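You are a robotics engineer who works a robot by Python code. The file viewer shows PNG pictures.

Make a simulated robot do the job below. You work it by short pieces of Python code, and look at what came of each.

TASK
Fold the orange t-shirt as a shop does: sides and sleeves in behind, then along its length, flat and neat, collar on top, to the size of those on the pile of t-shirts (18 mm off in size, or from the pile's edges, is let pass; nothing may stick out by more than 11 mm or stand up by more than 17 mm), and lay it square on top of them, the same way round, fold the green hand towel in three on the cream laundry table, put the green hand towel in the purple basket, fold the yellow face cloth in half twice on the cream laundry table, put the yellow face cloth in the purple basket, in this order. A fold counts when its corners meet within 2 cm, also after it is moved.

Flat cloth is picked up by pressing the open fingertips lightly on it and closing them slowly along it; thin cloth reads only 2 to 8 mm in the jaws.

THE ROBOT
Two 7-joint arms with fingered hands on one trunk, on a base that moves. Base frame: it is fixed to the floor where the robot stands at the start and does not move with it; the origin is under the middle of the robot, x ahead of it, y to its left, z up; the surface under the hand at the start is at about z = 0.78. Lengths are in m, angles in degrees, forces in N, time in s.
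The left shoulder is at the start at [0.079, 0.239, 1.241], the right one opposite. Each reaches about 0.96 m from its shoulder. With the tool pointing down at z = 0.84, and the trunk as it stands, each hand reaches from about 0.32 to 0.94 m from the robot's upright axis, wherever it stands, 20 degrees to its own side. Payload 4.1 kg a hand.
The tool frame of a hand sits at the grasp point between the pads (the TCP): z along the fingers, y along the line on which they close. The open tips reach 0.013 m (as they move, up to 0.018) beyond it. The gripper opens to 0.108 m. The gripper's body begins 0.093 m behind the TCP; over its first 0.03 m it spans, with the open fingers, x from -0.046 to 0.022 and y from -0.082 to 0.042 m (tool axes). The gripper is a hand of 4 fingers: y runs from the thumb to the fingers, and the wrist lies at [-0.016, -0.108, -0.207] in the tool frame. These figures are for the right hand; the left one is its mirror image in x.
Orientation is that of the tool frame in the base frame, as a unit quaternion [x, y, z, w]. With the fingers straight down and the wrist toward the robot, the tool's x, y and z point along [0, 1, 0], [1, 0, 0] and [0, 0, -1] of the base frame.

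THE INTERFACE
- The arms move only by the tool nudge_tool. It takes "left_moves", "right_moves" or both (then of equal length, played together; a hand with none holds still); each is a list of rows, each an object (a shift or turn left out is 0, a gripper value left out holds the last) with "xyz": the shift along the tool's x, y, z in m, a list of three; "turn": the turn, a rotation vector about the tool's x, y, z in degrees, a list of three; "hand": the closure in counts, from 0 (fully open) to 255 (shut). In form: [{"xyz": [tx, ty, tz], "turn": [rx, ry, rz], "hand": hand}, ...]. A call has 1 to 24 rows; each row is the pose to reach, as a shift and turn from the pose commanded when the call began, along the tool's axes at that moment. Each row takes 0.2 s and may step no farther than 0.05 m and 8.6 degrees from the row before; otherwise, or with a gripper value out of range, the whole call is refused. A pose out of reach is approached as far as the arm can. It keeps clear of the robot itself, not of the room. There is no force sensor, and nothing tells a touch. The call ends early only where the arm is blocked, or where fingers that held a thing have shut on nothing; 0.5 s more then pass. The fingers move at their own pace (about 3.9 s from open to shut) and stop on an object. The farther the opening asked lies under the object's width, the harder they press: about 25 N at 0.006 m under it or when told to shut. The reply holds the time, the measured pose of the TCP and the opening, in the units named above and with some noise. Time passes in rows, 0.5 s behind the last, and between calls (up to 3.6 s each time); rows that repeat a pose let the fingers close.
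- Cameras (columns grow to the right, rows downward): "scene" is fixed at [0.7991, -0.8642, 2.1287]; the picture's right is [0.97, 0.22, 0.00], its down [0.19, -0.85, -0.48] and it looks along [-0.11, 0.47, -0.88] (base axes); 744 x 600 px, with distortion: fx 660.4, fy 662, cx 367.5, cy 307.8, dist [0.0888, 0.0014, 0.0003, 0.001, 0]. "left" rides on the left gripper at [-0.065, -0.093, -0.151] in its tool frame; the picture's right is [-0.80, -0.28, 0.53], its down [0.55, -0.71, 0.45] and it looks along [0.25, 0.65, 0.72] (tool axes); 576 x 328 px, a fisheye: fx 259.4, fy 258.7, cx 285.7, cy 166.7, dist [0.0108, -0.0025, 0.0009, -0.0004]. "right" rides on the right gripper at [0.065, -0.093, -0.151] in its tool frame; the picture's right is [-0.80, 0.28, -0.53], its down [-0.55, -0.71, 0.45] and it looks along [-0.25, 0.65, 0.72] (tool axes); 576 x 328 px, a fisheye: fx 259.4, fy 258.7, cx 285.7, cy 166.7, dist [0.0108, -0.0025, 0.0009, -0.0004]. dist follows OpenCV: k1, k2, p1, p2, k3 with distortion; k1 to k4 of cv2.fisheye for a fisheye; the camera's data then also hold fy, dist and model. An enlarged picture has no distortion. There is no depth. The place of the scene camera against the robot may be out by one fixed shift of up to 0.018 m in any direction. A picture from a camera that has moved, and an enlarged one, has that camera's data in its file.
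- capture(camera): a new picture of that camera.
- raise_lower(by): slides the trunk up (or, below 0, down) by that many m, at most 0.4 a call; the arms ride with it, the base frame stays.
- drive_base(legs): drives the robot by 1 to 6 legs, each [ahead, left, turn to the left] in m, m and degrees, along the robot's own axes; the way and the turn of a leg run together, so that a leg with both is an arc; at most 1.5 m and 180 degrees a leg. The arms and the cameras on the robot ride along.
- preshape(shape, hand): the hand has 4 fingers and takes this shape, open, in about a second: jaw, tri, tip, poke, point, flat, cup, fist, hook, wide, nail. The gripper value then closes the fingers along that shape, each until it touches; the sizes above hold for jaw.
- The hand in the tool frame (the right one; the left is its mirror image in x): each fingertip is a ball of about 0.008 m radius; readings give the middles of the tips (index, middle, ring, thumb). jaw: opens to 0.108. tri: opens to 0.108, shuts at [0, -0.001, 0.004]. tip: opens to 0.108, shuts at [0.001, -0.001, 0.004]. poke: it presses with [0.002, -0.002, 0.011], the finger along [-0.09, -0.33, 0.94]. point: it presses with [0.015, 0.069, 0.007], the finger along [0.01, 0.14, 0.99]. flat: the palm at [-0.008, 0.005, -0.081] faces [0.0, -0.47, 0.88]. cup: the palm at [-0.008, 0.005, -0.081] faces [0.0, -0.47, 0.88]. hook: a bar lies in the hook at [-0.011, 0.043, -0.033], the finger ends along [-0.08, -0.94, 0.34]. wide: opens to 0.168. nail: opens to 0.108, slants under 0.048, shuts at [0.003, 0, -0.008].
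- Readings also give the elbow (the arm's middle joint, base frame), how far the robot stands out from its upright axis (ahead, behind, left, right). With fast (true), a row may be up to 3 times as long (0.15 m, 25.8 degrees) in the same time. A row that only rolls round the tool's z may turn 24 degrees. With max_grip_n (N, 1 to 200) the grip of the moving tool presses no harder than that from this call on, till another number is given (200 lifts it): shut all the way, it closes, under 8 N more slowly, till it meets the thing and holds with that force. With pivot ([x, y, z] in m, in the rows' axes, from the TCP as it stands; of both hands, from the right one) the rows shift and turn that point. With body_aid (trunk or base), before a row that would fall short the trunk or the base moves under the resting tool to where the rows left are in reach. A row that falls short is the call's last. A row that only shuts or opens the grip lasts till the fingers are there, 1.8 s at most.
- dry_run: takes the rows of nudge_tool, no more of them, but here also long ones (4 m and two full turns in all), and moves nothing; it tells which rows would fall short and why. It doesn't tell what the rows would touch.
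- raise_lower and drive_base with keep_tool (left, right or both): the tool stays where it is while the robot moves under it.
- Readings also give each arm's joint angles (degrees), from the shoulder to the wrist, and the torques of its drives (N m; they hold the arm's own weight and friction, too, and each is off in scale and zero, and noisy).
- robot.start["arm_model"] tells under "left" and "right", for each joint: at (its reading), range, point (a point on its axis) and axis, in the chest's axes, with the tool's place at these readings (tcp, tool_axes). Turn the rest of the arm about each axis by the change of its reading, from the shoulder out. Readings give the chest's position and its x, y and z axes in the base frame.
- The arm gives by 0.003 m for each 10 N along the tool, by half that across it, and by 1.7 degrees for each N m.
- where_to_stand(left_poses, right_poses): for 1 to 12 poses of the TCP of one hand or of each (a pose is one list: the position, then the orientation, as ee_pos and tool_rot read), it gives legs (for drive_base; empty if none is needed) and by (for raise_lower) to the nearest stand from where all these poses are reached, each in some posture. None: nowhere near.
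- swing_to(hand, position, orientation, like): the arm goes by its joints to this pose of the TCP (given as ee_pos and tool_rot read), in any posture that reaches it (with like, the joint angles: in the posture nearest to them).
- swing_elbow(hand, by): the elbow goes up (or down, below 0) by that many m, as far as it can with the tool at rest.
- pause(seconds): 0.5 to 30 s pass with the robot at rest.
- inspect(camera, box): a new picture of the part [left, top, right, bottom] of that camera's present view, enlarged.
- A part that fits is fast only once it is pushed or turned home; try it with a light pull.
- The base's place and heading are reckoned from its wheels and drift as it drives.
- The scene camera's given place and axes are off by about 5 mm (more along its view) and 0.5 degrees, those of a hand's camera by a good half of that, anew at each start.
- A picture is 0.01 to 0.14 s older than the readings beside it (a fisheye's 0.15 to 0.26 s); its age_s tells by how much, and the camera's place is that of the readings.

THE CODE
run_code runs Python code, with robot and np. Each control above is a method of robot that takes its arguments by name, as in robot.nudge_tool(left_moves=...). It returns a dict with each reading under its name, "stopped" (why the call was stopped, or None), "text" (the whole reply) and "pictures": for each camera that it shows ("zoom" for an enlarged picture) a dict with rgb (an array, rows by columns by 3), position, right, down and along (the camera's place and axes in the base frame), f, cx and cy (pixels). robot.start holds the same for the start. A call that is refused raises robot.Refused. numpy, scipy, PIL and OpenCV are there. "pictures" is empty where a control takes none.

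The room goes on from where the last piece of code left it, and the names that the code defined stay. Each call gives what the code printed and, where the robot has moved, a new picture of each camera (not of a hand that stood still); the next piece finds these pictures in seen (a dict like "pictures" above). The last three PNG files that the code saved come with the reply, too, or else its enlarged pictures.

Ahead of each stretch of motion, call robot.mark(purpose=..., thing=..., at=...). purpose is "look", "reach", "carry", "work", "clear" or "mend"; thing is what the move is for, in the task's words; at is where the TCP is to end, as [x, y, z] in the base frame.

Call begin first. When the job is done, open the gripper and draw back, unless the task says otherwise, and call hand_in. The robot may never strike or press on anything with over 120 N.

Request:
begin()

```text
The code runs in /workdir/runs/start0.
clock: 0.0
left_ee_pos: [0.5866, 0.3331, 1.013]
left_tool_rot: [0.707, 0.707, -0.001, -0.001]
left_grip_width: 0.1075
left_shape: jaw
left_fingertips: [[-0.0095, 0.0608, 0.0036], [0.0104, 0.0608, 0.0031], [0.0286, 0.0625, 0.0006], [0.0068, -0.0607, 0.0015]]
left_joint angles: [25.4, 53.4, -16.2, 129.2, 41.3, -94.1, 46.2]
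left_joint torques: [16.06, 13.4, 7.27, 2.5, -1.22, 0.7, -0.01]
left_elbow: [0.242, 0.528, 1.047]
right_ee_pos: [0.5567, -0.0785, 1.06]
right_tool_rot: [0.707, 0.707, 0.0, 0.0]
right_grip_width: 0.1078
right_shape: jaw
right_fingertips: [[0.0089, 0.0608, 0.0034], [-0.0108, 0.0623, 0.0036], [-0.029, 0.0623, -0.0006], [-0.0068, -0.0608, 0.0021]]
right_joint angles: [75.7, 49.2, -56.9, 117.6, -124.1, 94.5, -102.2]
right_joint torques: [26.54, 7.1, 12.19, -0.39, 0.22, -0.48, 0.05]
right_elbow: [0.423, -0.427, 1.244]
trunk travel left (down, up): [-0.745, 0.195]
robot x, y, heading: [-0.0008, -0.0013, -0.2]
stands out: [0.67, 0.29, 0.61, 0.5]
chest position: [0.0049, 0.001, 1.2383]
chest axes: [[1.0, 0.0, -0.0039], [0.0, 1.0, -0.0008], [0.0039, 0.0008, 1.0]]
at 0 s; pictures: scene, right, left
```

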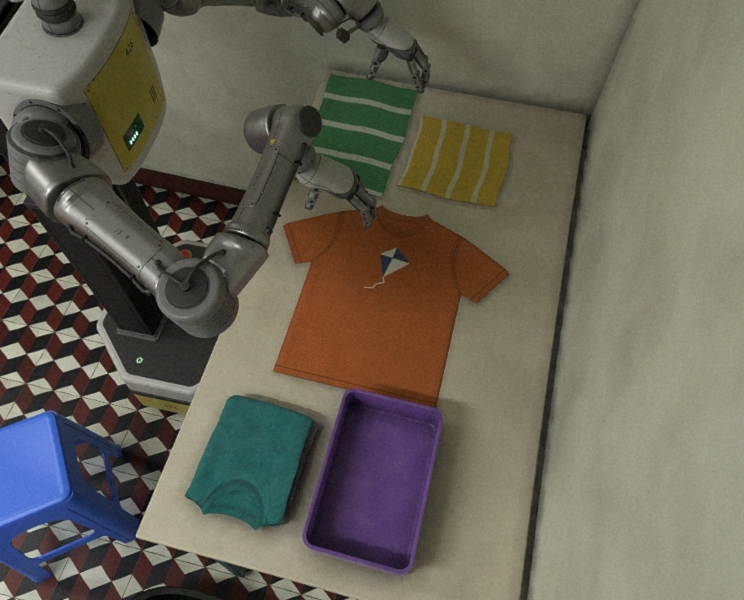

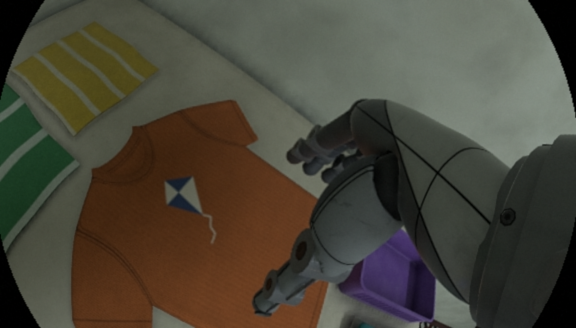

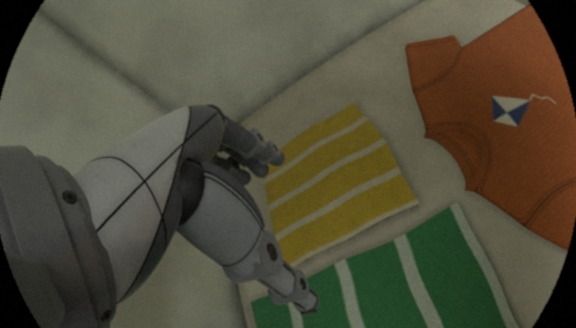

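```python
import numpy as np, cv2, json
from PIL import Image
print(robot.start.keys())
for k,v in robot.start['pictures'].items():
    print(k,{a:(b if a!='rgb' else b.shape) for a,b in v.items()})
print(json.dumps(robot.start['arm_model'],default=lambda o: np.array(o).tolist())[:3000])
r=robot.inspect(camera='scene',box=[170,370,350,550])
print(r['text'])
z=r['pictures']['zoom']; print({a:(b if a!='rgb' else b.shape) for a,b in z.items()})
Z={'pile':z}
Image.fromarray(z['rgb']).save('pile.png')
r=robot.inspect(camera='scene',box=[260,180,530,420]); Z['shirt']=r['pictures']['zoom']; Image.fromarray(Z['shirt']['rgb']).save('shirt.png')
r=robot.inspect(camera='scene',box=[290,50,540,230]); Z['tow']=r['pictures']['zoom']; Image.fromarray(Z['tow']['rgb']).save('tow.png')
```

```text
dict_keys(['stopped', 'text', 'clock', 'left_ee_pos', 'left_tool_rot', 'left_grip_width', 'left_shape', 'left_fingertips', 'left_joint angles', 'left_joint torques', 'left_elbow', 'right_ee_pos', 'right_tool_rot', 'right_grip_width', 'right_shape', 'right_fingertips', 'right_joint angles', 'right_joint torques', 'right_elbow', 'trunk travel left (down, up)', 'robot x, y, heading', 'stands out', 'chest position', 'chest axes', 'pictures', 'arm_model'])
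scene {'position': array([ 0.7991, -0.8642,  2.1287]), 'right': array([0.975 , 0.2221, 0.    ]), 'down': array([ 0.1945, -0.8539, -0.4827]), 'along': array([-0.1072,  0.4706, -0.8758]), 'f': 660.4, 'cx': 367.5, 'cy': 307.8, 'fy': 662.0, 'dist': array([0.0888, 0.0014, 0.0003, 0.001 , 0.    ]), 'model': 'radial', 'age_s': 0.097, 'rgb': (600, 744, 3)}
right {'position': array([ 0.4636, -0.0137,  1.2106]), 'right': array([ 0.2827, -0.7978,  0.5326]), 'down': array([-0.7066, -0.5486, -0.4468]), 'along': array([ 0.6486, -0.25  , -0.7188]), 'f': 259.4, 'cx': 285.7, 'cy': 166.7, 'fy': 258.7, 'dist': array([ 0.0108, -0.0025,  0.0009, -0.0004]), 'model': 'fisheye', 'age_s': 0.195, 'rgb': (328, 576, 3)}
left {'position': array([0.4929, 0.2682, 1.164 ]), 'right': array([-0.2841, -0.7979, -0.5318]), 'down': array([-0.7058,  0.5493, -0.4472]), 'along': array([ 0.6489,  0.2482, -0.7192]), 'f': 259.4, 'cx': 285.7, 'cy': 166.7, 'fy': 258.7, 'dist': array([ 0.0108, -0.0025,  0.0009, -0.0004]), 'model': 'fisheye', 'age_s': 0.156, 'rgb': (328, 576, 3)}
{"left": {"at": [25.44, 53.36, -16.19, 129.23, 41.3, -94.09, 46.2], "range": [[-66.0, 170.0], [-23.0, 147.0], [-147.0, 147.0], [2.0, 144.0], [-164.0, 164.0], [-115.0, 115.0], [-172.0, 172.0]], "point": [[0.0651, 0.1647, 0.0007], [0.0745, 0.2377, 0.0028], [0.1145, 0.3272, -0.0569], [0.2376, 0.527, -0.1903], [0.3182, 0.4641, -0.1491], [0.469, 0.3475, -0.0138], [0.5024, 0.3476, -0.0575]], "axis": [[0.0012, -0.9551, -0.2963], [0.9014, -0.1273, 0.4138], [-0.3488, -0.7797, 0.52], [-0.005, -0.5533, -0.833], [-0.5054, 0.7202, -0.4753], [-0.5733, -0.6919, -0.4388], [-0.6073, -0.0008, 0.7945]], "slides": [false, false, false, false, false, false, false], "tcp": [0.5786, 0.3315, -0.22], "tool_axes": [[-0.0002, 1.0, 0.0008], [1.0, 0.0002, 0.0068], [0.0068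, 0.0008, -1.0]]}, "right": {"at": [75.69, 49.22, -56.92, 117.62, -124.08, 94.46, -102.16], "range": [[-66.0, 170.0], [-23.0, 147.0], [-147.0, 147.0], [2.0, 144.0], [-164.0, 164.0], [-115.0, 115.0], [-172.0, 172.0]], "point": [[0.0651, -0.1666, 0.0004], [0.0861, -0.2354, 0.0161], [0.1805, -0.3007, 0.0114], [0.4185, -0.4278, 0.0066], [0.4624, -0.329, 0.0284], [0.4386, -0.0965, 0.0324], [0.472, -0.0965, -0.0113]], "axis": [[-0.0012, -0.9556, 0.2948], [-0.2435, -0.2856, -0.9269], [0.8216, -0.5686, -0.0406], [-0.0773, -0.1816, 0.9803], [0.1197, 0.9745, 0.19], [-0.7765, 0.2111, -0.5937], [0.6074, 0.0005, -0.7944]], "slides": [false, false, false, false, false, false, false], "tcp": [0.5483, -0.0802, -0.1738], "tool_axes": [[0.0001, 1.0, 0.0007], [1.0, -0.0001, 0.0071], [0.0071, 0.0007, -1.0]]}}
3.40 times; it has an f, cx and cy of its own
{'position': array([ 0.7991, -0.8642,  2.1287]), 'right': array([0.975 , 0.2221, 0.    ]), 'down': array([ 0.1945, -0.8539, -0.4827]), 'along': array([-0.1072,  0.4706, -0.8758]), 'f': 2245.7, 'cx': 734.7, 'cy': -209.3, 'age_s': 0.097, 'rgb': (603, 744, 3)}
at 0 s; pictures: pile.png, shirt.png, tow.png
```

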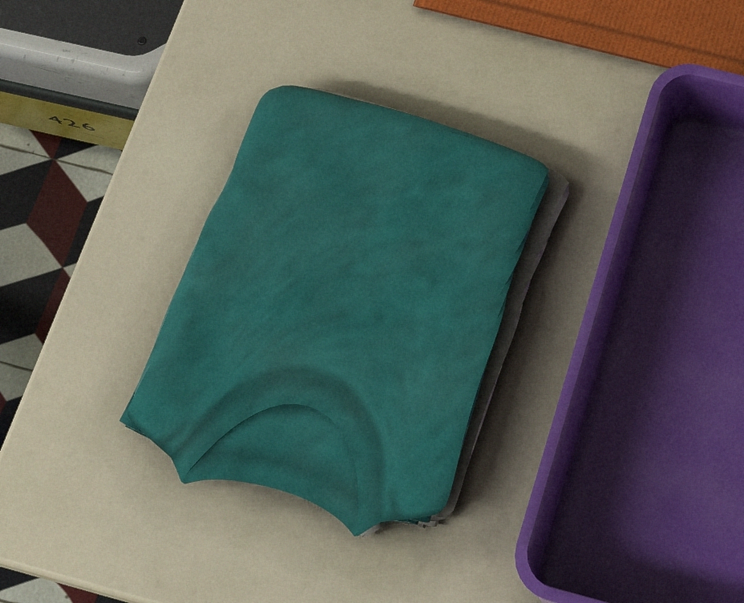

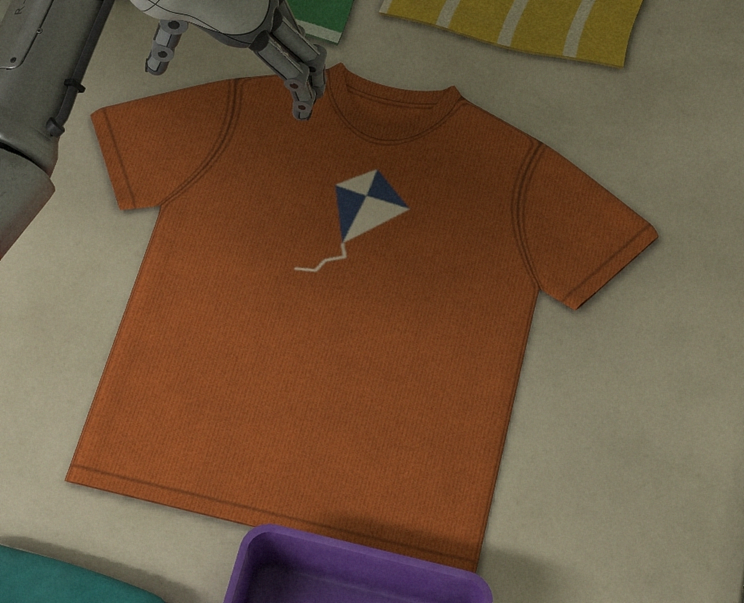

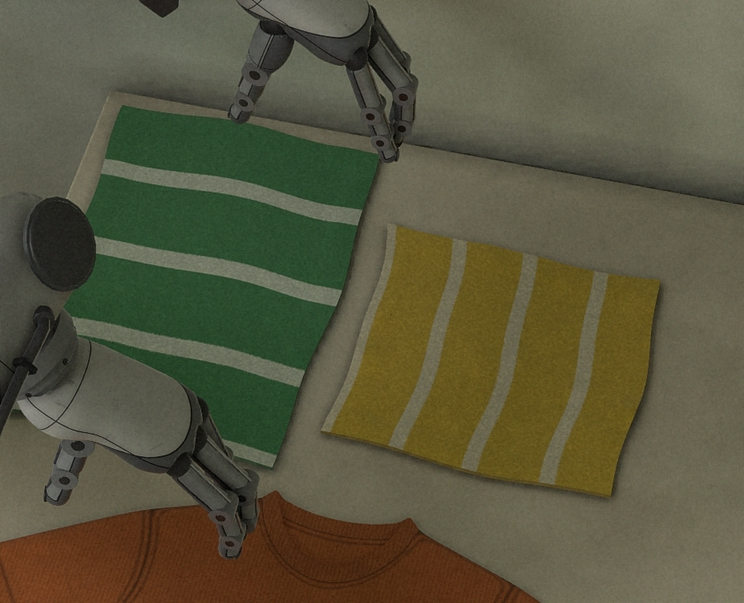

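```python
from scipy.spatial.transform import Rotation as Rot
from PIL import ImageDraw
def ray(c,u,v):
    fy=c.get('fy',c['f']); 
    if 'dist' in c and c.get('dist') is not None:
        K=np.array([[c['f'],0,c['cx']],[0,fy,c['cy']],[0,0,1.]])
        p=np.array([[[u,v]]],float)
        if c.get('model')=='fisheye': x,y=cv2.fisheye.undistortPoints(p,K,np.array(c['dist'],float))[0,0]
        else: x,y=cv2.undistortPoints(p,K,np.array(c['dist'],float))[0,0]
    else: x,y=(u-c['cx'])/c['f'],(v-c['cy'])/fy
    d=np.array(c['right'])*x+np.array(c['down'])*y+np.array(c['along'])
    return np.array(c['position'],float),d/np.linalg.norm(d)
def bp(c,u,v,z=0.78):
    o,d=ray(c,u,v); return o+d*(z-o[2])/d[2]
def proj(c,P):
    P=np.asarray(P,float).reshape(-1,3)-np.array(c['position'])
    X=P@np.array(c['right']);Y=P@np.array(c['down']);W=P@np.array(c['along'])
    fy=c.get('fy',c['f'])
    if c.get('dist') is not None:
        k=c['dist']
        if c.get('model')=='fisheye':
            r=np.hypot(X,Y);th=np.arctan2(r,W);td=th*(1+k[0]*th**2+k[1]*th**4+k[2]*th**6+k[3]*th**8)
            x=X/np.maximum(r,1e-9)*td;y=Y/np.maximum(r,1e-9)*td
        else:
            x0=X/W;y0=Y/W;r2=x0**2+y0**2;g=1+k[0]*r2+k[1]*r2**2+k[4]*r2**3
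            x=x0*g+2*k[2]*x0*y0+k[3]*(r2+2*x0**2);y=y0*g+k[2]*(r2+2*y0**2)+2*k[3]*x0*y0
    else: x=X/W;y=Y/W
    return np.stack([x*c['f']+c['cx'],y*fy+c['cy']],1)
def top(c,x0,x1,y0,y1,z=0.78,s=1000,grid=0.05,gain=1.4,name=None):
    # top view: picture up = +x, picture left = +y
    H=int((x1-x0)*s);W=int((y1-y0)*s)
    xs=x1-(np.arange(H)+.5)/s;ys=y1-(np.arange(W)+.5)/s
    X,Y=np.meshgrid(xs,ys,indexing='ij')
    uv=proj(c,np.stack([X,Y,np.full_like(X,z)],-1)).reshape(H,W,2).astype(np.float32)
    im=cv2.remap(c['rgb'],uv[...,0],uv[...,1],cv2.INTER_CUBIC)
    im=np.clip(im.astype(float)*gain,0,255).astype(np.uint8)
    I=Image.fromarray(im);d=ImageDraw.Draw(I,'RGBA')
    if grid:
        for x in np.arange(np.ceil(x0/grid),x1/grid)*grid:
            d.line([(0,(x1-x)*s),(W,(x1-x)*s)],fill=(255,255,255,60));d.text((2,(x1-x)*s),'%.2f'%x,fill=(255,255,0,255))
        for y in np.arange(np.ceil(y0/grid),y1/grid)*grid:
            d.line([((y1-y)*s,0),((y1-y)*s,H)],fill=(255,255,255,60));d.text(((y1-y)*s+2,2),'%.2f'%y,fill=(255,255,0,255))
    if name:I.save(name)
    return I
np.set_printoptions(precision=4,suppress=True)
S0=robot.start['pictures']
top(S0['scene'],0.2,1.2,-0.85,0.85,s=800,grid=0.1,name='top.png')
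top(S0['right'],0.2,1.2,-0.85,0.85,s=800,grid=0.1,name='topr.png')
top(S0['left'],0.2,1.2,-0.85,0.85,s=800,grid=0.1,name='topl.png')
for n,p in dict(hemN=(66,481),hemF=(477,572),pitN=(160,207),pitF=(539,291),slN1=(121,211),slN2=(90,114),slF1=(576,309),slF2=(659,236),shN=(240,77),shF=(541,143),colN=(339,63),colF=(455,86)).items(): print(n,bp(Z['shirt'],*p))
for n,p in dict(a=(272,84),b=(551,167),c=(449,517),d=(121,420),e=(185,484),f=(357,536)).items(): print(n,bp(Z['pile'],*p,0.81))
for n,p in dict(g1=(122,106),g2=(379,153),g3=(274,467),y1=(388,224),y2=(660,281),y3=(611,496),y4=(322,431)).items(): print(n,bp(Z['tow'],*p))
```

```text
hemN [ 0.4666 -0.342   0.78  ]
hemF [ 0.8326 -0.345   0.78  ]
pitN [ 0.4722 -0.0484  0.78  ]
pitF [ 0.8412 -0.0597  0.78  ]
slN1 [ 0.4369 -0.0611  0.78  ]
slN2 [0.3758 0.0418 0.78  ]
slF1 [ 0.8776 -0.0711  0.78  ]
slF2 [0.9429 0.0253 0.78  ]
shN [0.5098 0.1191 0.78  ]
shF [0.817  0.1066 0.78  ]
colN [0.603  0.1583 0.78  ]
colF [0.7224 0.156  0.78  ]
a [ 0.402  -0.4241  0.81  ]
b [ 0.5863 -0.4378  0.81  ]
c [ 0.584  -0.6518  0.81  ]
d [ 0.3829 -0.6417  0.81  ]
e [ 0.4313 -0.6678  0.81  ]
f [ 0.5361 -0.6735  0.81  ]
g1 [0.3622 0.5787 0.78  ]
g2 [0.6157 0.5717 0.78  ]
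g3 [0.5979 0.1834 0.78  ]
y1 [0.6409 0.4836 0.78  ]
y2 [0.8951 0.4693 0.78  ]
y3 [0.8837 0.2168 0.78  ]
y4 [0.6302 0.231  0.78  ]
at 0 s; pictures: top.png, topr.png, topl.png
```

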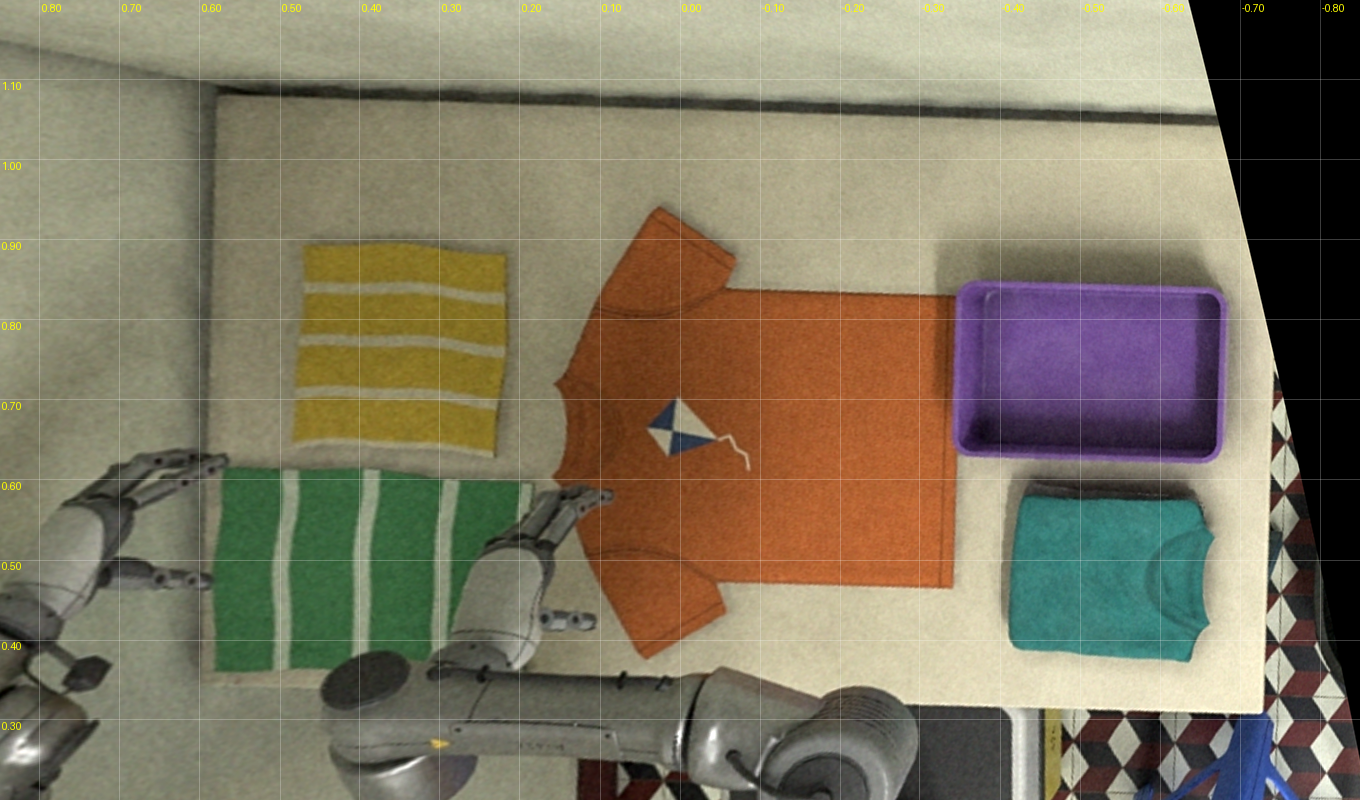

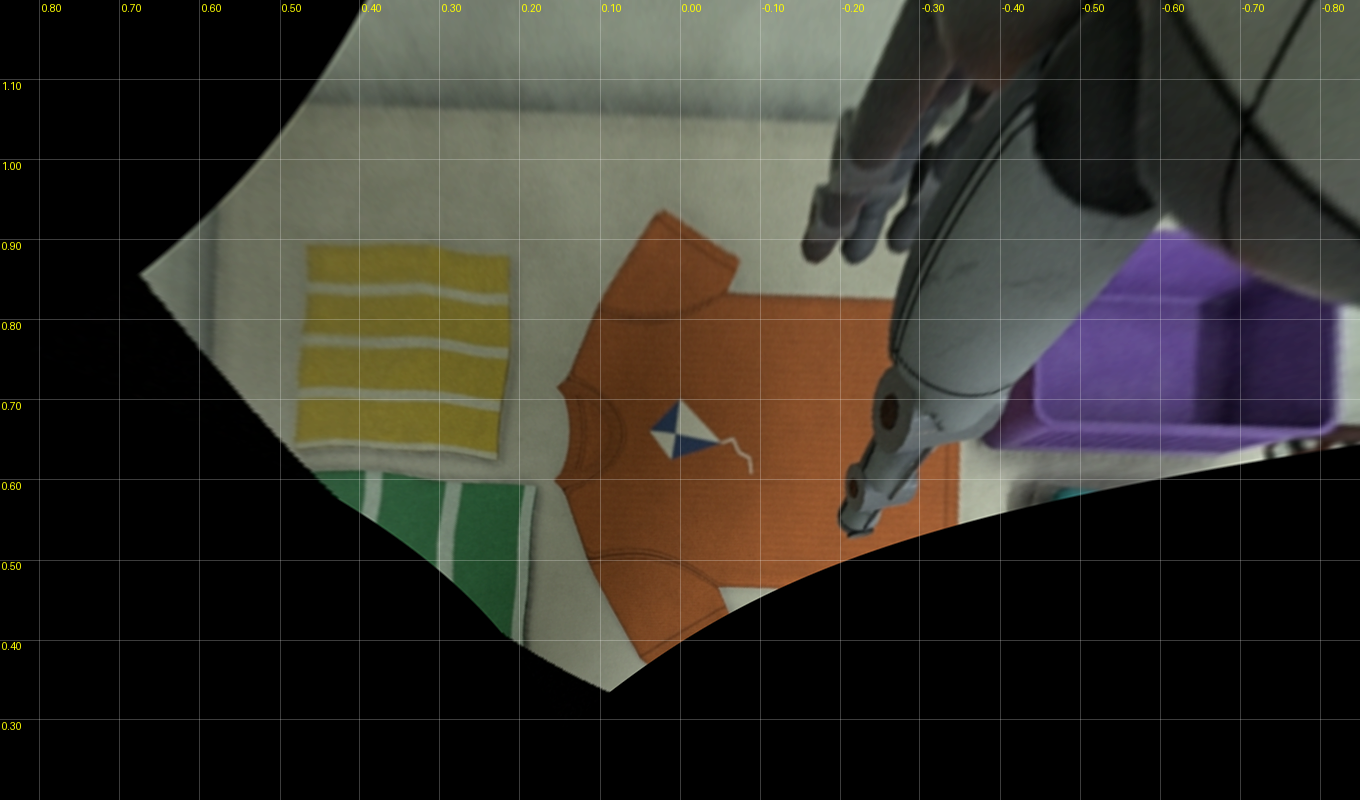

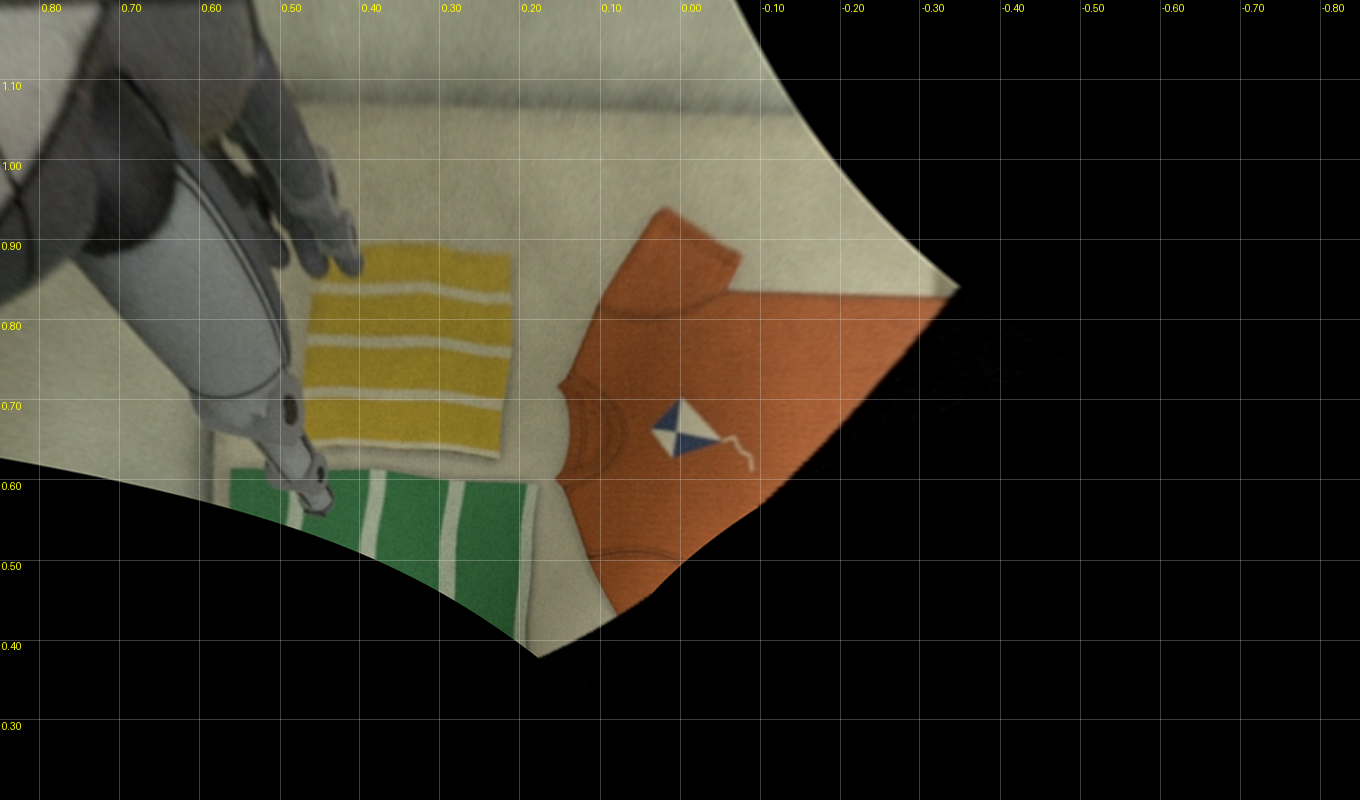

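```python
def zoom(cam,box,name=None,gain=1.0):
    z=robot.inspect(camera=cam,box=[int(b) for b in box])['pictures']['zoom']
    if name: Image.fromarray(np.clip(z['rgb']*float(gain),0,255).astype(np.uint8)).save(name)
    return z
kz={}
kz['scene']=zoom('scene',[335,205,455,305],'k1.png',1.5)
kz['right']=zoom('right',[110,140,250,255],'k2.png',1.8)
kz['left']=zoom('left',[430,60,560,170],'k3.png',1.8)
sc=S0['scene']
for p in [(150,187),(240,207),(200,198)]: print('skirt',bp(sc,*p,0.0))
for p in [(52,412),(72,497),(0,430)]: print('stool top',bp(sc,*p,0.42))
for p in [(130,540),(122,455),(40,580)]: print('stool foot',bp(sc,*p,0.0))
for p in [(100,320),(135,400),(185,410)]: print('base',bp(sc,*p,0.15))
for p in [(137,537),(331,70),(587,114),(522,598)]: print('table',bp(sc,*p,0.78))
```

```text
skirt [-0.4421  0.6265  0.    ]
skirt [-0.0604  0.6139  0.    ]
skirt [-0.2295  0.6201  0.    ]
stool top [-0.1607 -0.4416  0.42  ]
stool top [-0.0116 -0.6359  0.42  ]
stool top [-0.2668 -0.5143  0.42  ]
stool foot [ 0.0142 -0.6618  0.    ]
stool foot [-0.1155 -0.4253  0.    ]
stool foot [-0.1935 -0.8153  0.    ]
base [-0.3048 -0.0448  0.15  ]
base [-0.0825 -0.285   0.15  ]
base [ 0.0808 -0.2829  0.15  ]
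table [ 0.3126 -0.7282  0.78  ]
table [0.3592 0.5946 0.78  ]
table [1.0831 0.5797 0.78  ]
table [ 1.0473 -0.671   0.78  ]
at 0 s; pictures: k1.png, k2.png, k3.png
```

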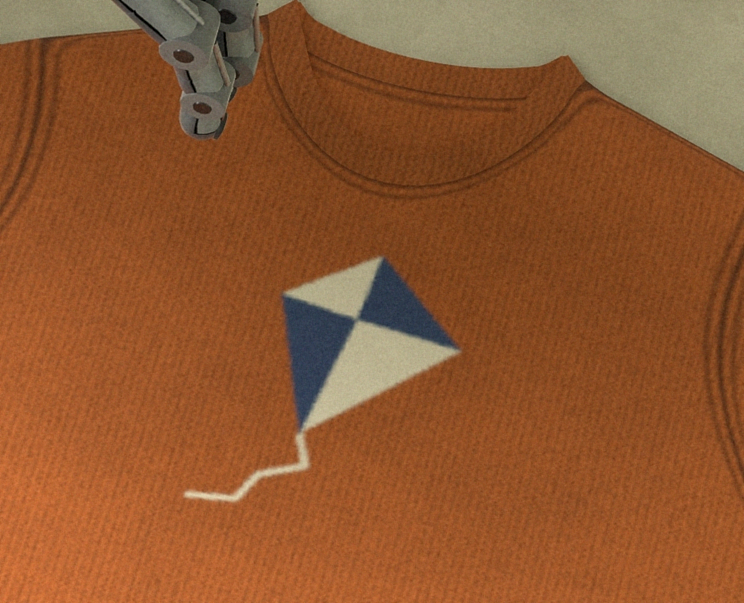

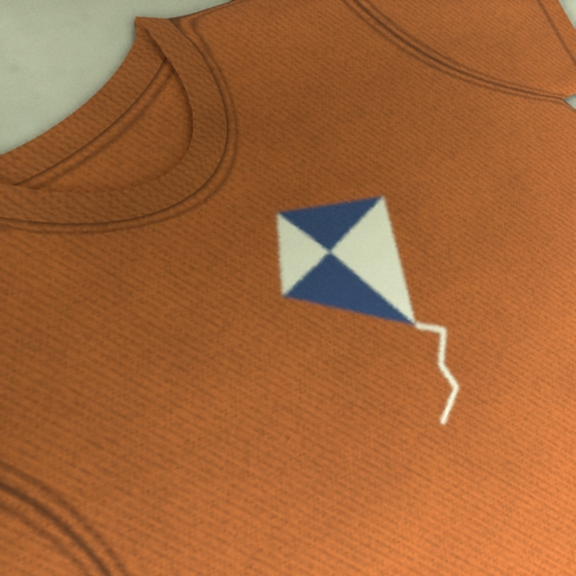

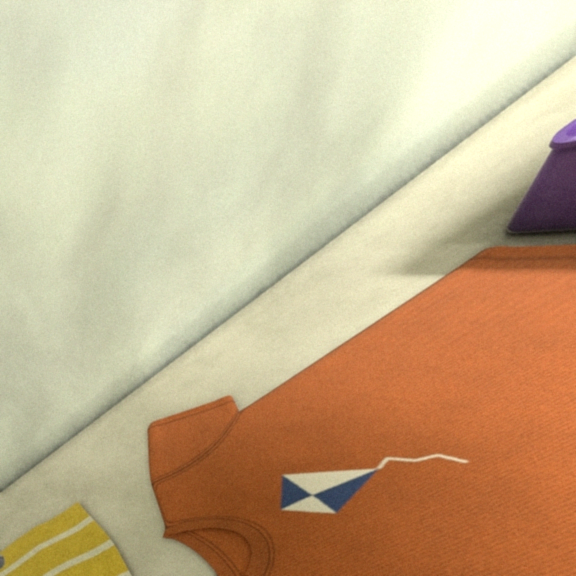

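```python
def tri(*obs):
    A=np.zeros((3,3));b=np.zeros(3);R=[]
    for c,u,v in obs:
        o,d=ray(c,u,v);M=np.eye(3)-np.outer(d,d);A+=M;b+=M@o;R.append((o,M))
    p=np.linalg.solve(A,b);return p,np.array([np.linalg.norm(M@(p-o)) for o,M in R])
pts={'c':((357,319),(330,252),(311,495)),'top':((383,257),(383,197),(283,474)),'bot':((301,431),(416,324),(379,468)),'tail':((186,494),(443,423),(467,462))}
pts['top']=((383,257),(277,213),(281,510)); pts['far']=((460,350),(383,197),(283,474))
for n,(a,b,c) in pts.items():
    print(n,tri((kz['right'],*b),(kz['left'],*c)),tri((kz['scene'],*a),(kz['right'],*b),(kz['left'],*c)), bp(kz['scene'],*a))
a=zoom('scene',[235,470,315,540],'a.png',1.6)
b=zoom('scene',[450,250,520,310],'b.png',1.6)
c=zoom('right',[60,240,200,328],'c.png',1.8)
```

```text
c (array([0.6595, 0.0039, 0.7774]), array([0.0011, 0.0011])) (array([0.6599, 0.0056, 0.7801]), array([0.0036, 0.0032, 0.0005])) [0.6626 0.0085 0.78  ]
top (array([0.6621, 0.0366, 0.7788]), array([0.0004, 0.0004])) (array([0.6636, 0.0378, 0.7795]), array([0.0039, 0.0024, 0.0016])) [0.6667 0.0402 0.78  ]
bot (array([ 0.6471, -0.0536,  0.7795]), array([0.0006, 0.0006])) (array([ 0.6483, -0.0517,  0.7815]), array([0.0044, 0.003 , 0.0014])) [ 0.6517 -0.048   0.78  ]
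tail (array([ 0.6094, -0.0915,  0.7776]), array([0.0008, 0.0008])) (array([ 0.6104, -0.0891,  0.7805]), array([0.0043, 0.0033, 0.001 ])) [ 0.6139 -0.0863  0.78  ]
far (array([ 0.7016, -0.0018,  0.7801]), array([0.001, 0.001])) (array([ 0.7028, -0.0005,  0.7812]), array([0.0039, 0.0029, 0.0011])) [0.7057 0.0032 0.78  ]
at 0 s; pictures: a.png, b.png, c.png
```

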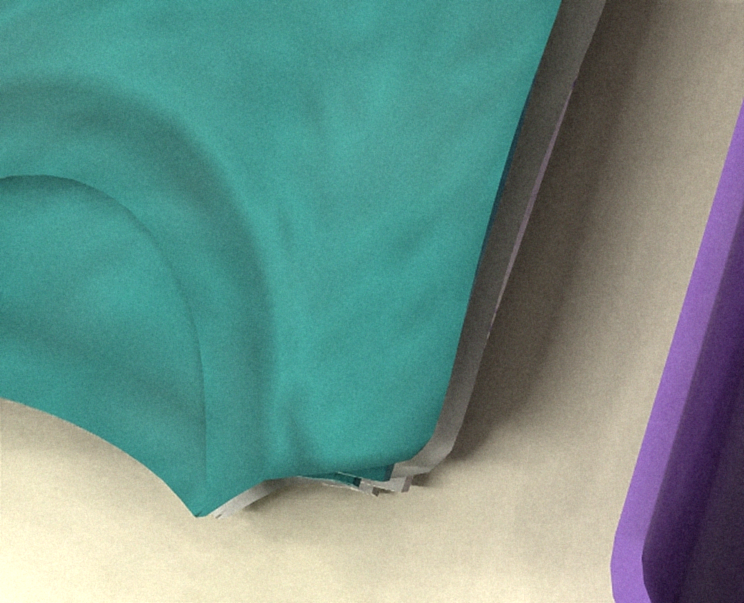

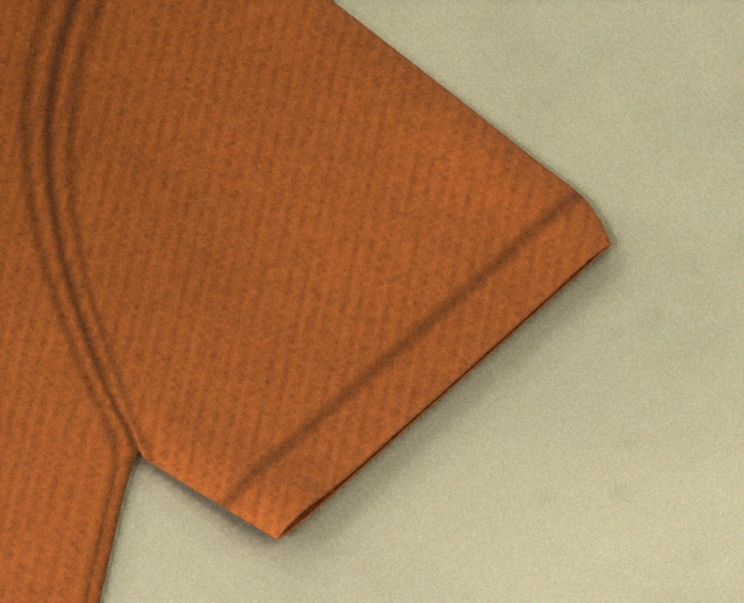

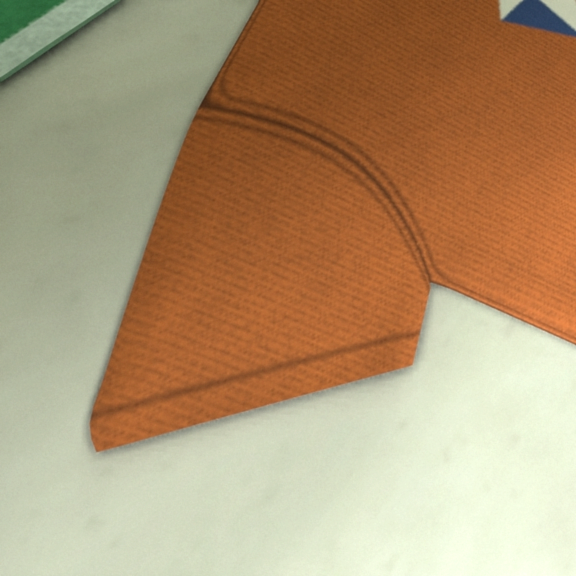

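```python
SOFF=np.array([-0.004,-0.005,0.0])
def fixs(c):
    c=dict(c); c['position']=np.array(c['position'])+SOFF; return c
print('basket bottom corner',bp(kz['left'],508,234,0.776),'hem far',bp(kz['left'],490,248,0.779))
zb=zoom('scene',[290,375,460,585],'a.png',1.6)
zs=zoom('scene',[0,230,260,600],'b.png',1.6)
top(fixs(Z['pile']),0.35,0.62,-0.70,-0.39,z=0.82,s=3000,grid=0.02,name='c.png')
print(robot.dry_run(left_moves=[{'xyz':[-0.22,0.17,0.22]}],right_moves=[{'xyz':[-0.24,0.19,0.27]}]))
```

```text
basket bottom corner [ 0.8293 -0.3861  0.776 ] hem far [ 0.8243 -0.3603  0.779 ]
{'stopped': None, 'text': 'every row is in reach\nleft fingertips at the last pose, as now bent (base frame): [[0.817, 0.103, 0.79], [0.817, 0.122, 0.79], [0.818, 0.14, 0.794], [0.695, 0.119, 0.792]]\nright fingertips at the last pose, as now bent (base frame): [[0.807, -0.31, 0.787], [0.808, -0.329, 0.787], [0.808, -0.347, 0.791], [0.685, -0.326, 0.789]]', 'every row is in reach': '', 'left fingertips at the last pose, as now bent (base frame)': [[0.817, 0.103, 0.79], [0.817, 0.122, 0.79], [0.818, 0.14, 0.794], [0.695, 0.119, 0.792]], 'right fingertips at the last pose, as now bent (base frame)': [[0.807, -0.31, 0.787], [0.808, -0.329, 0.787], [0.808, -0.347, 0.791], [0.685, -0.326, 0.789]], 'pictures': {}}
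at 0 s; pictures: scene, a.png, b.png, c.png
```

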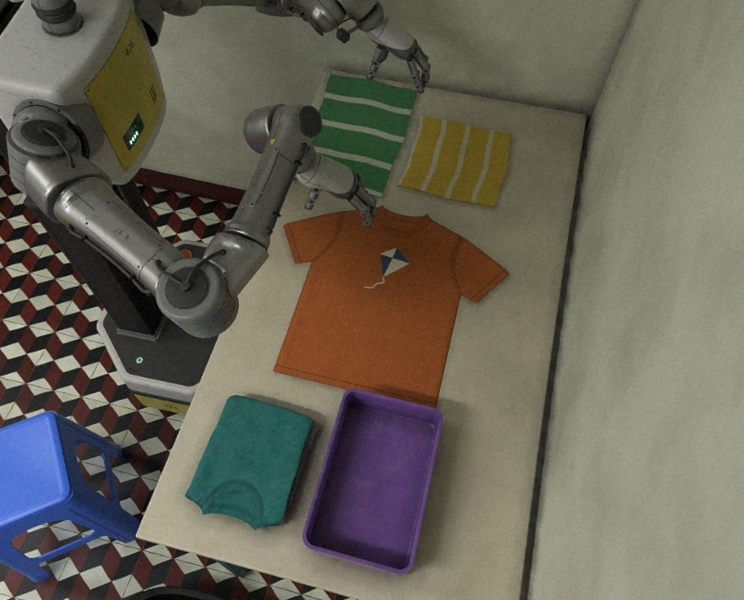

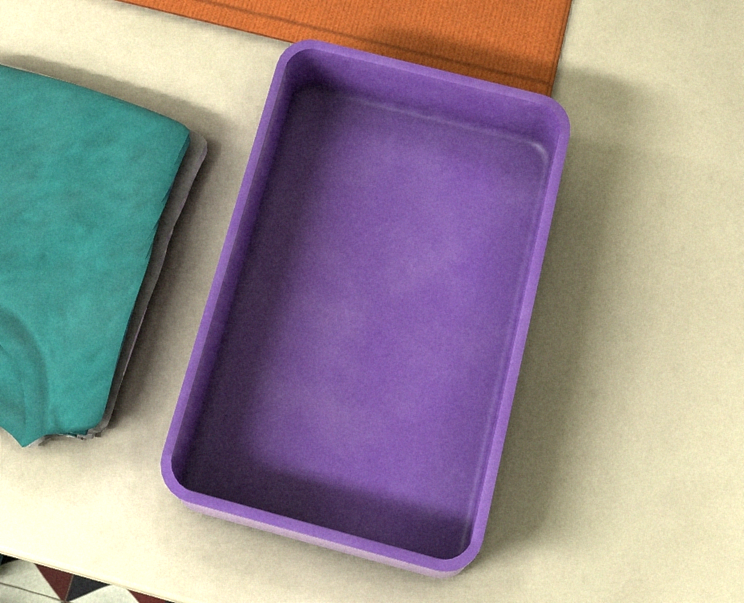

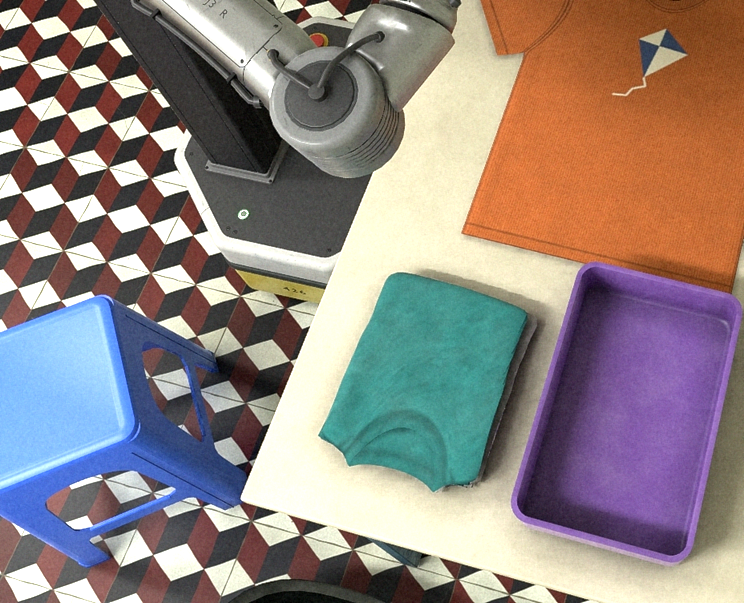

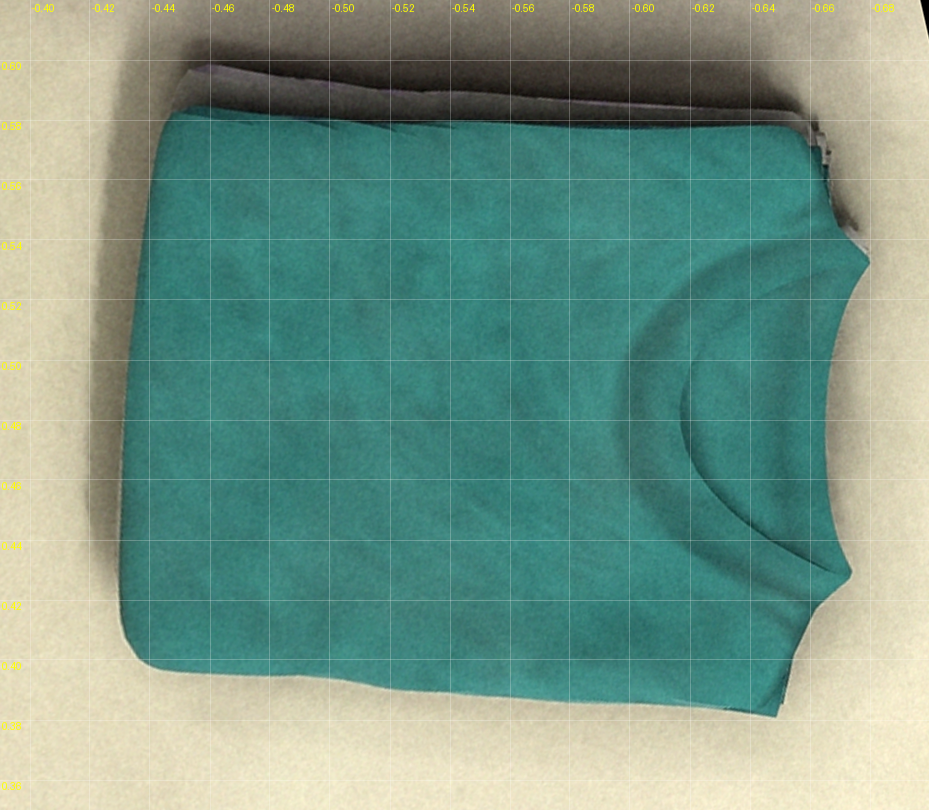

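```python
R0=Rot.from_matrix(np.array([[0,1,0],[1,0,0],[0,0,-1.]]).T)
def ori(yaw=0,tilt=0,roll=0):
    # yaw about world z; tilt>0: fingers point forward; roll about forward axis (>0: fingers point to the left)
    return Rot.from_euler('z',yaw,degrees=True)*Rot.from_euler('x',roll,degrees=True)*Rot.from_euler('y',-tilt,degrees=True)*R0
def pose(p,R): return list(map(float,p))+list(map(float,R.as_quat()))
print(ori(0,30).as_matrix(), ori(0,0,30).as_matrix())
for yl,yr,tl in [(-90,-60,0),(-90,-45,20),(-60,-30,20),(-110,-70,0)]:
    r=robot.where_to_stand(left_poses=[pose([0.565,-0.66,0.84],ori(yl,tl)),pose([0.575,-0.33,0.79],ori(yl,0))],right_poses=[pose([0.405,-0.65,0.84],ori(yr,tl)),pose([0.41,-0.33,0.79],ori(yr,0))])
    print(yl,yr,tl,r['text'])
```

```text
[[ 0.     0.866  0.5  ]
 [ 1.     0.     0.   ]
 [ 0.     0.5   -0.866]] [[ 0.     1.     0.   ]
 [ 0.866  0.     0.5  ]
 [ 0.5    0.    -0.866]]
-90 -60 0 legs: [[0.075, -0.15, 0.0], [0.0, 0.0, -60.0]]
by: 0.0
-90 -45 20 legs: [[0.225, -0.3, 0.0]]
by: 0.0
-60 -30 20 legs: [[0.225, -0.3, 0.0]]
by: 0.0
-110 -70 0 legs: [[0.075, -0.15, 0.0], [0.0, 0.0, -60.0]]
by: 0.0
at 0 s; pictures: scene
```

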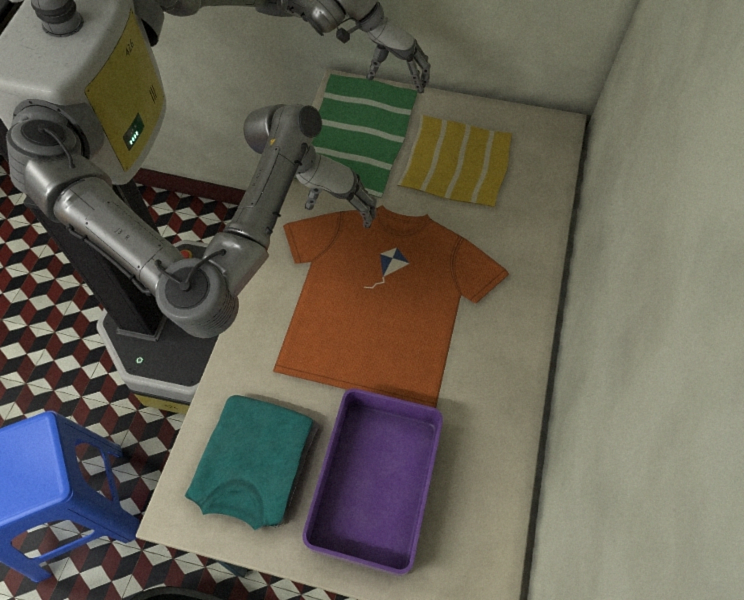

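```python
from scipy.spatial.transform import Slerp
from scipy.interpolate import PchipInterpolator
last=robot.start
CMD={h:[np.array(last[h+'_ee_pos']),Rot.from_quat(last[h+'_tool_rot']),0] for h in('left','right')}
def sync(r=None,hands=('left','right')):
    r=r or last
    for h in hands: CMD[h][0]=np.array(r[h+'_ee_pos']);CMD[h][1]=Rot.from_quat(r[h+'_tool_rot'])
def rows(h,path):
    p0,Q0,_=CMD[h];out=[]
    for p,Q,g in path:
        d={'xyz':[float(a) for a in Q0.inv().apply(np.array(p)-p0)],'turn':[float(a) for a in (Q0.inv()*Q).as_rotvec(degrees=True)]}
        if g is not None:d['hand']=int(round(g))
        out.append(d)
    return out
def show(r):
    if r.get('stopped'):print('STOPPED',r['stopped'])
    for h in('left','right'):
        if h+'_ee_pos' in r:
            e=(Rot.from_quat(r[h+'_tool_rot'])*CMD[h][1].inv()).as_rotvec(degrees=True)
            print(h,r[h+'_ee_pos'],'err mm',np.round(1000*(np.array(r[h+'_ee_pos'])-CMD[h][0]),1),'rot',np.round(e,1),'w',r[h+'_grip_width'],'elbow',r[h+'_elbow'])
    print('t',r.get('clock'),'out',r.get('stands out'),'chest',r.get('chest position'))
def play(L=None,R=None,quiet=False,**kw):
    global last
    n=len(L or R)
    for i in range(0,n,24):
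        a={}
        if L:a['left_moves']=rows('left',L[i:i+24])
        if R:a['right_moves']=rows('right',R[i:i+24])
        r=robot.nudge_tool(**a,**kw);last=r
        for h,P in(('left',L),('right',R)):
            if P:
                q=P[i:i+24];CMD[h][0]=np.array(q[-1][0],float);CMD[h][1]=q[-1][1]
                for x in q:
                    if x[2] is not None:CMD[h][2]=x[2]
        if r.get('stopped'):
            print(r['text']);break
    if not quiet:show(r)
    return r
def dry(L=None,R=None):
    a={}
    n=len(L or R);idx=np.unique(np.linspace(0,n-1,min(n,24)).round().astype(int))
    if L:a['left_moves']=rows('left',[L[i] for i in idx])
    if R:a['right_moves']=rows('right',[R[i] for i in idx])
    t=robot.dry_run(**a)['text'];print('\n'.join(l for l in t.split('\n') if 'fingertips' not in l));return t
def path(h,wps,n,ease=True,start=None,ts=None):
    # smooth path through waypoints (pos,Rot,hand or None) from the commanded pose
    s=start or CMD[h]
    P=np.array([s[0]]+[w[0] for w in wps],float);Q=Rot.concatenate([s[1]]+[w[1] for w in wps])
    G=[s[2]]
    for w in wps:G.append(G[-1] if w[2] is None else w[2])
    if ts is None:
        d=np.linalg.norm(np.diff(P,axis=0),axis=1)+0.002*np.degrees((Q[:-1].inv()*Q[1:]).magnitude())+1e-4
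        t=np.r_[0,np.cumsum(d)];t/=t[-1]
    else:t=np.r_[0,ts]
    u=np.arange(1,n+1)/n
    if ease:u=0.5*u+0.5*(3*u**2-2*u**3)
    u=np.clip(u,0,1)
    pp=PchipInterpolator(t,P)(u);qq=Slerp(t,Q)(u);gg=np.interp(u,t,G)
    ch=any(w[2] is not None for w in wps)
    out=[(pp[i],qq[i],gg[i] if ch else None) for i in range(n)]
    st=np.linalg.norm(np.diff(np.vstack([P[0],pp]),axis=0),axis=1).max()
    al=Rot.concatenate([s[1],qq]);sa=np.degrees((al[:-1].inv()*al[1:]).magnitude()).max()
    if st>0.0495 or sa>8.5:print('WARN step',h,st,sa)
    return out
def tips(r,h):
    return Rot.from_quat(r[h+'_tool_rot']).apply(np.array(r[h+'_fingertips']))+np.array(r[h+'_ee_pos'])
Q=ori(-1.5,0)
GL=np.array([0.756,0.097,0.815]);GR=np.array([0.7447,-0.326,0.815])
L=path('left',[(GL+[-0.02,0.02,0.05],Q,146),(GL,Q,146)],14,ts=[0.82,1]);R=path('right',[(GR+[-0.02,0.03,0.07],Q,146),(GR,Q,146)],14,ts=[0.8,1])
dry(L,R)
robot.mark(purpose='reach',thing='orange t-shirt',at=[0.7447,-0.326,0.79])
r=play(L,R)
for h in('left','right'):print(r[h+'_fingertips'],r[h+'_joint torques'],r[h+'_joint angles'])
```

```text
every row is in reach
left [0.7552, 0.0963, 0.8166] err mm [-0.8 -0.7  1.6] rot [0.1 0.1 0. ] w 0.0454 elbow [0.367, 0.312, 0.994]
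right [0.7435, -0.3275, 0.8152] err mm [-1.2 -1.5  0.2] rot [0.1 0.1 0.2] w 0.0454 elbow [0.354, -0.49, 1.136]
t 4.0 out [0.82, 0.29, 0.39, 0.56] chest [0.0058, -0.0013, 1.2373]
[[-0.0092, 0.0306, 0.0034], [0.01, 0.0307, 0.0048], [0.0265, 0.0314, 0.0006], [0.0024, -0.0307, 0.0036]] [23.81, 5.25, 6.33, 5.49, -1.21, 0.71, -0.07] [44.1, 20.2, -46.6, 78.1, 16.9, -69.6, 51.8]
[[0.0095, 0.0315, 0.0045], [-0.0097, 0.0309, 0.0032], [-0.0274, 0.0312, -0.0001], [-0.0031, -0.0309, 0.0031]] [28.9, 13.37, 11.92, 1.26, 0.76, -1.02, -0.01] [53.3, 54.5, -62.1, 68.6, -123.2, 43.2, -144.3]
at 4 s; pictures: scene, right, left
```

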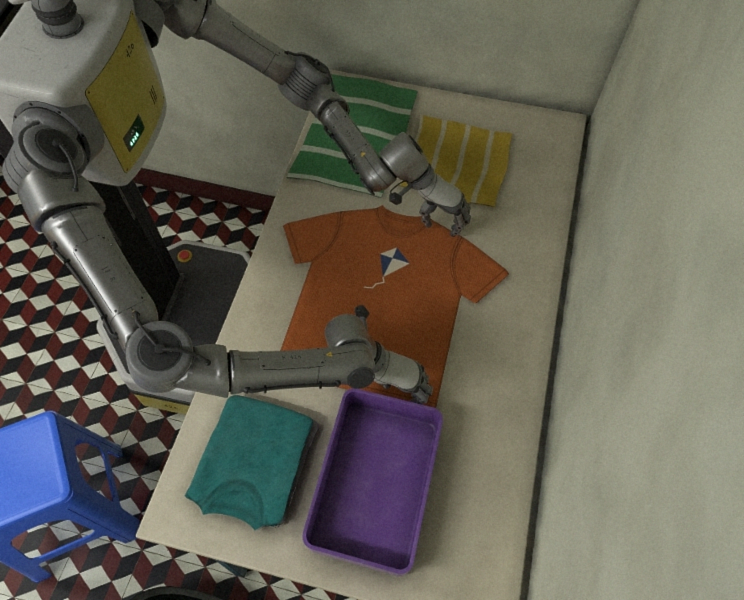

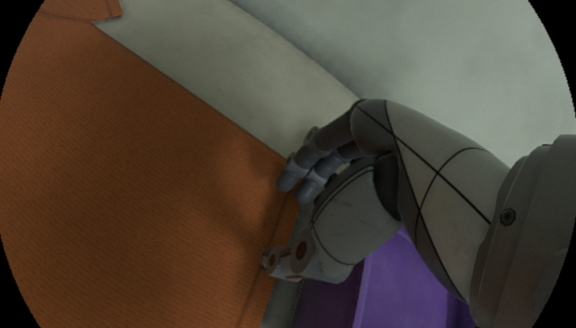

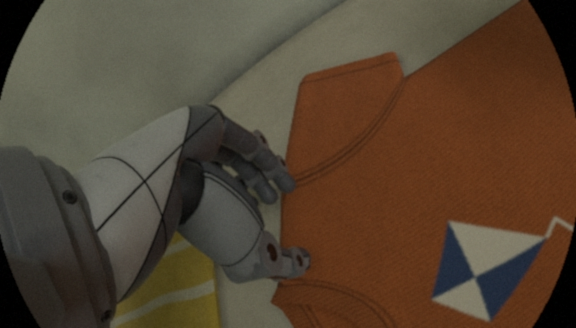

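```python
S1=dict(seen)
k4=zoom('left',[410,190,576,328],'a.png',1.8)
I1=top(S1['left'],0.60,0.96,-0.12,0.18,z=0.779,s=2000,grid=0.02,gain=1.8)
I2=top(S1['right'],0.60,0.96,-0.40,-0.10,z=0.779,s=2000,grid=0.02,gain=1.8)
W=Image.new('RGB',(I1.width+I2.width,I1.height));W.paste(I1,(0,0));W.paste(I2,(I1.width,0));W.save('b.png')
zg=zoom('scene',[275,60,445,210],'c.png',1.6)
```

```text
at 4 s; pictures: a.png, b.png, c.png
```

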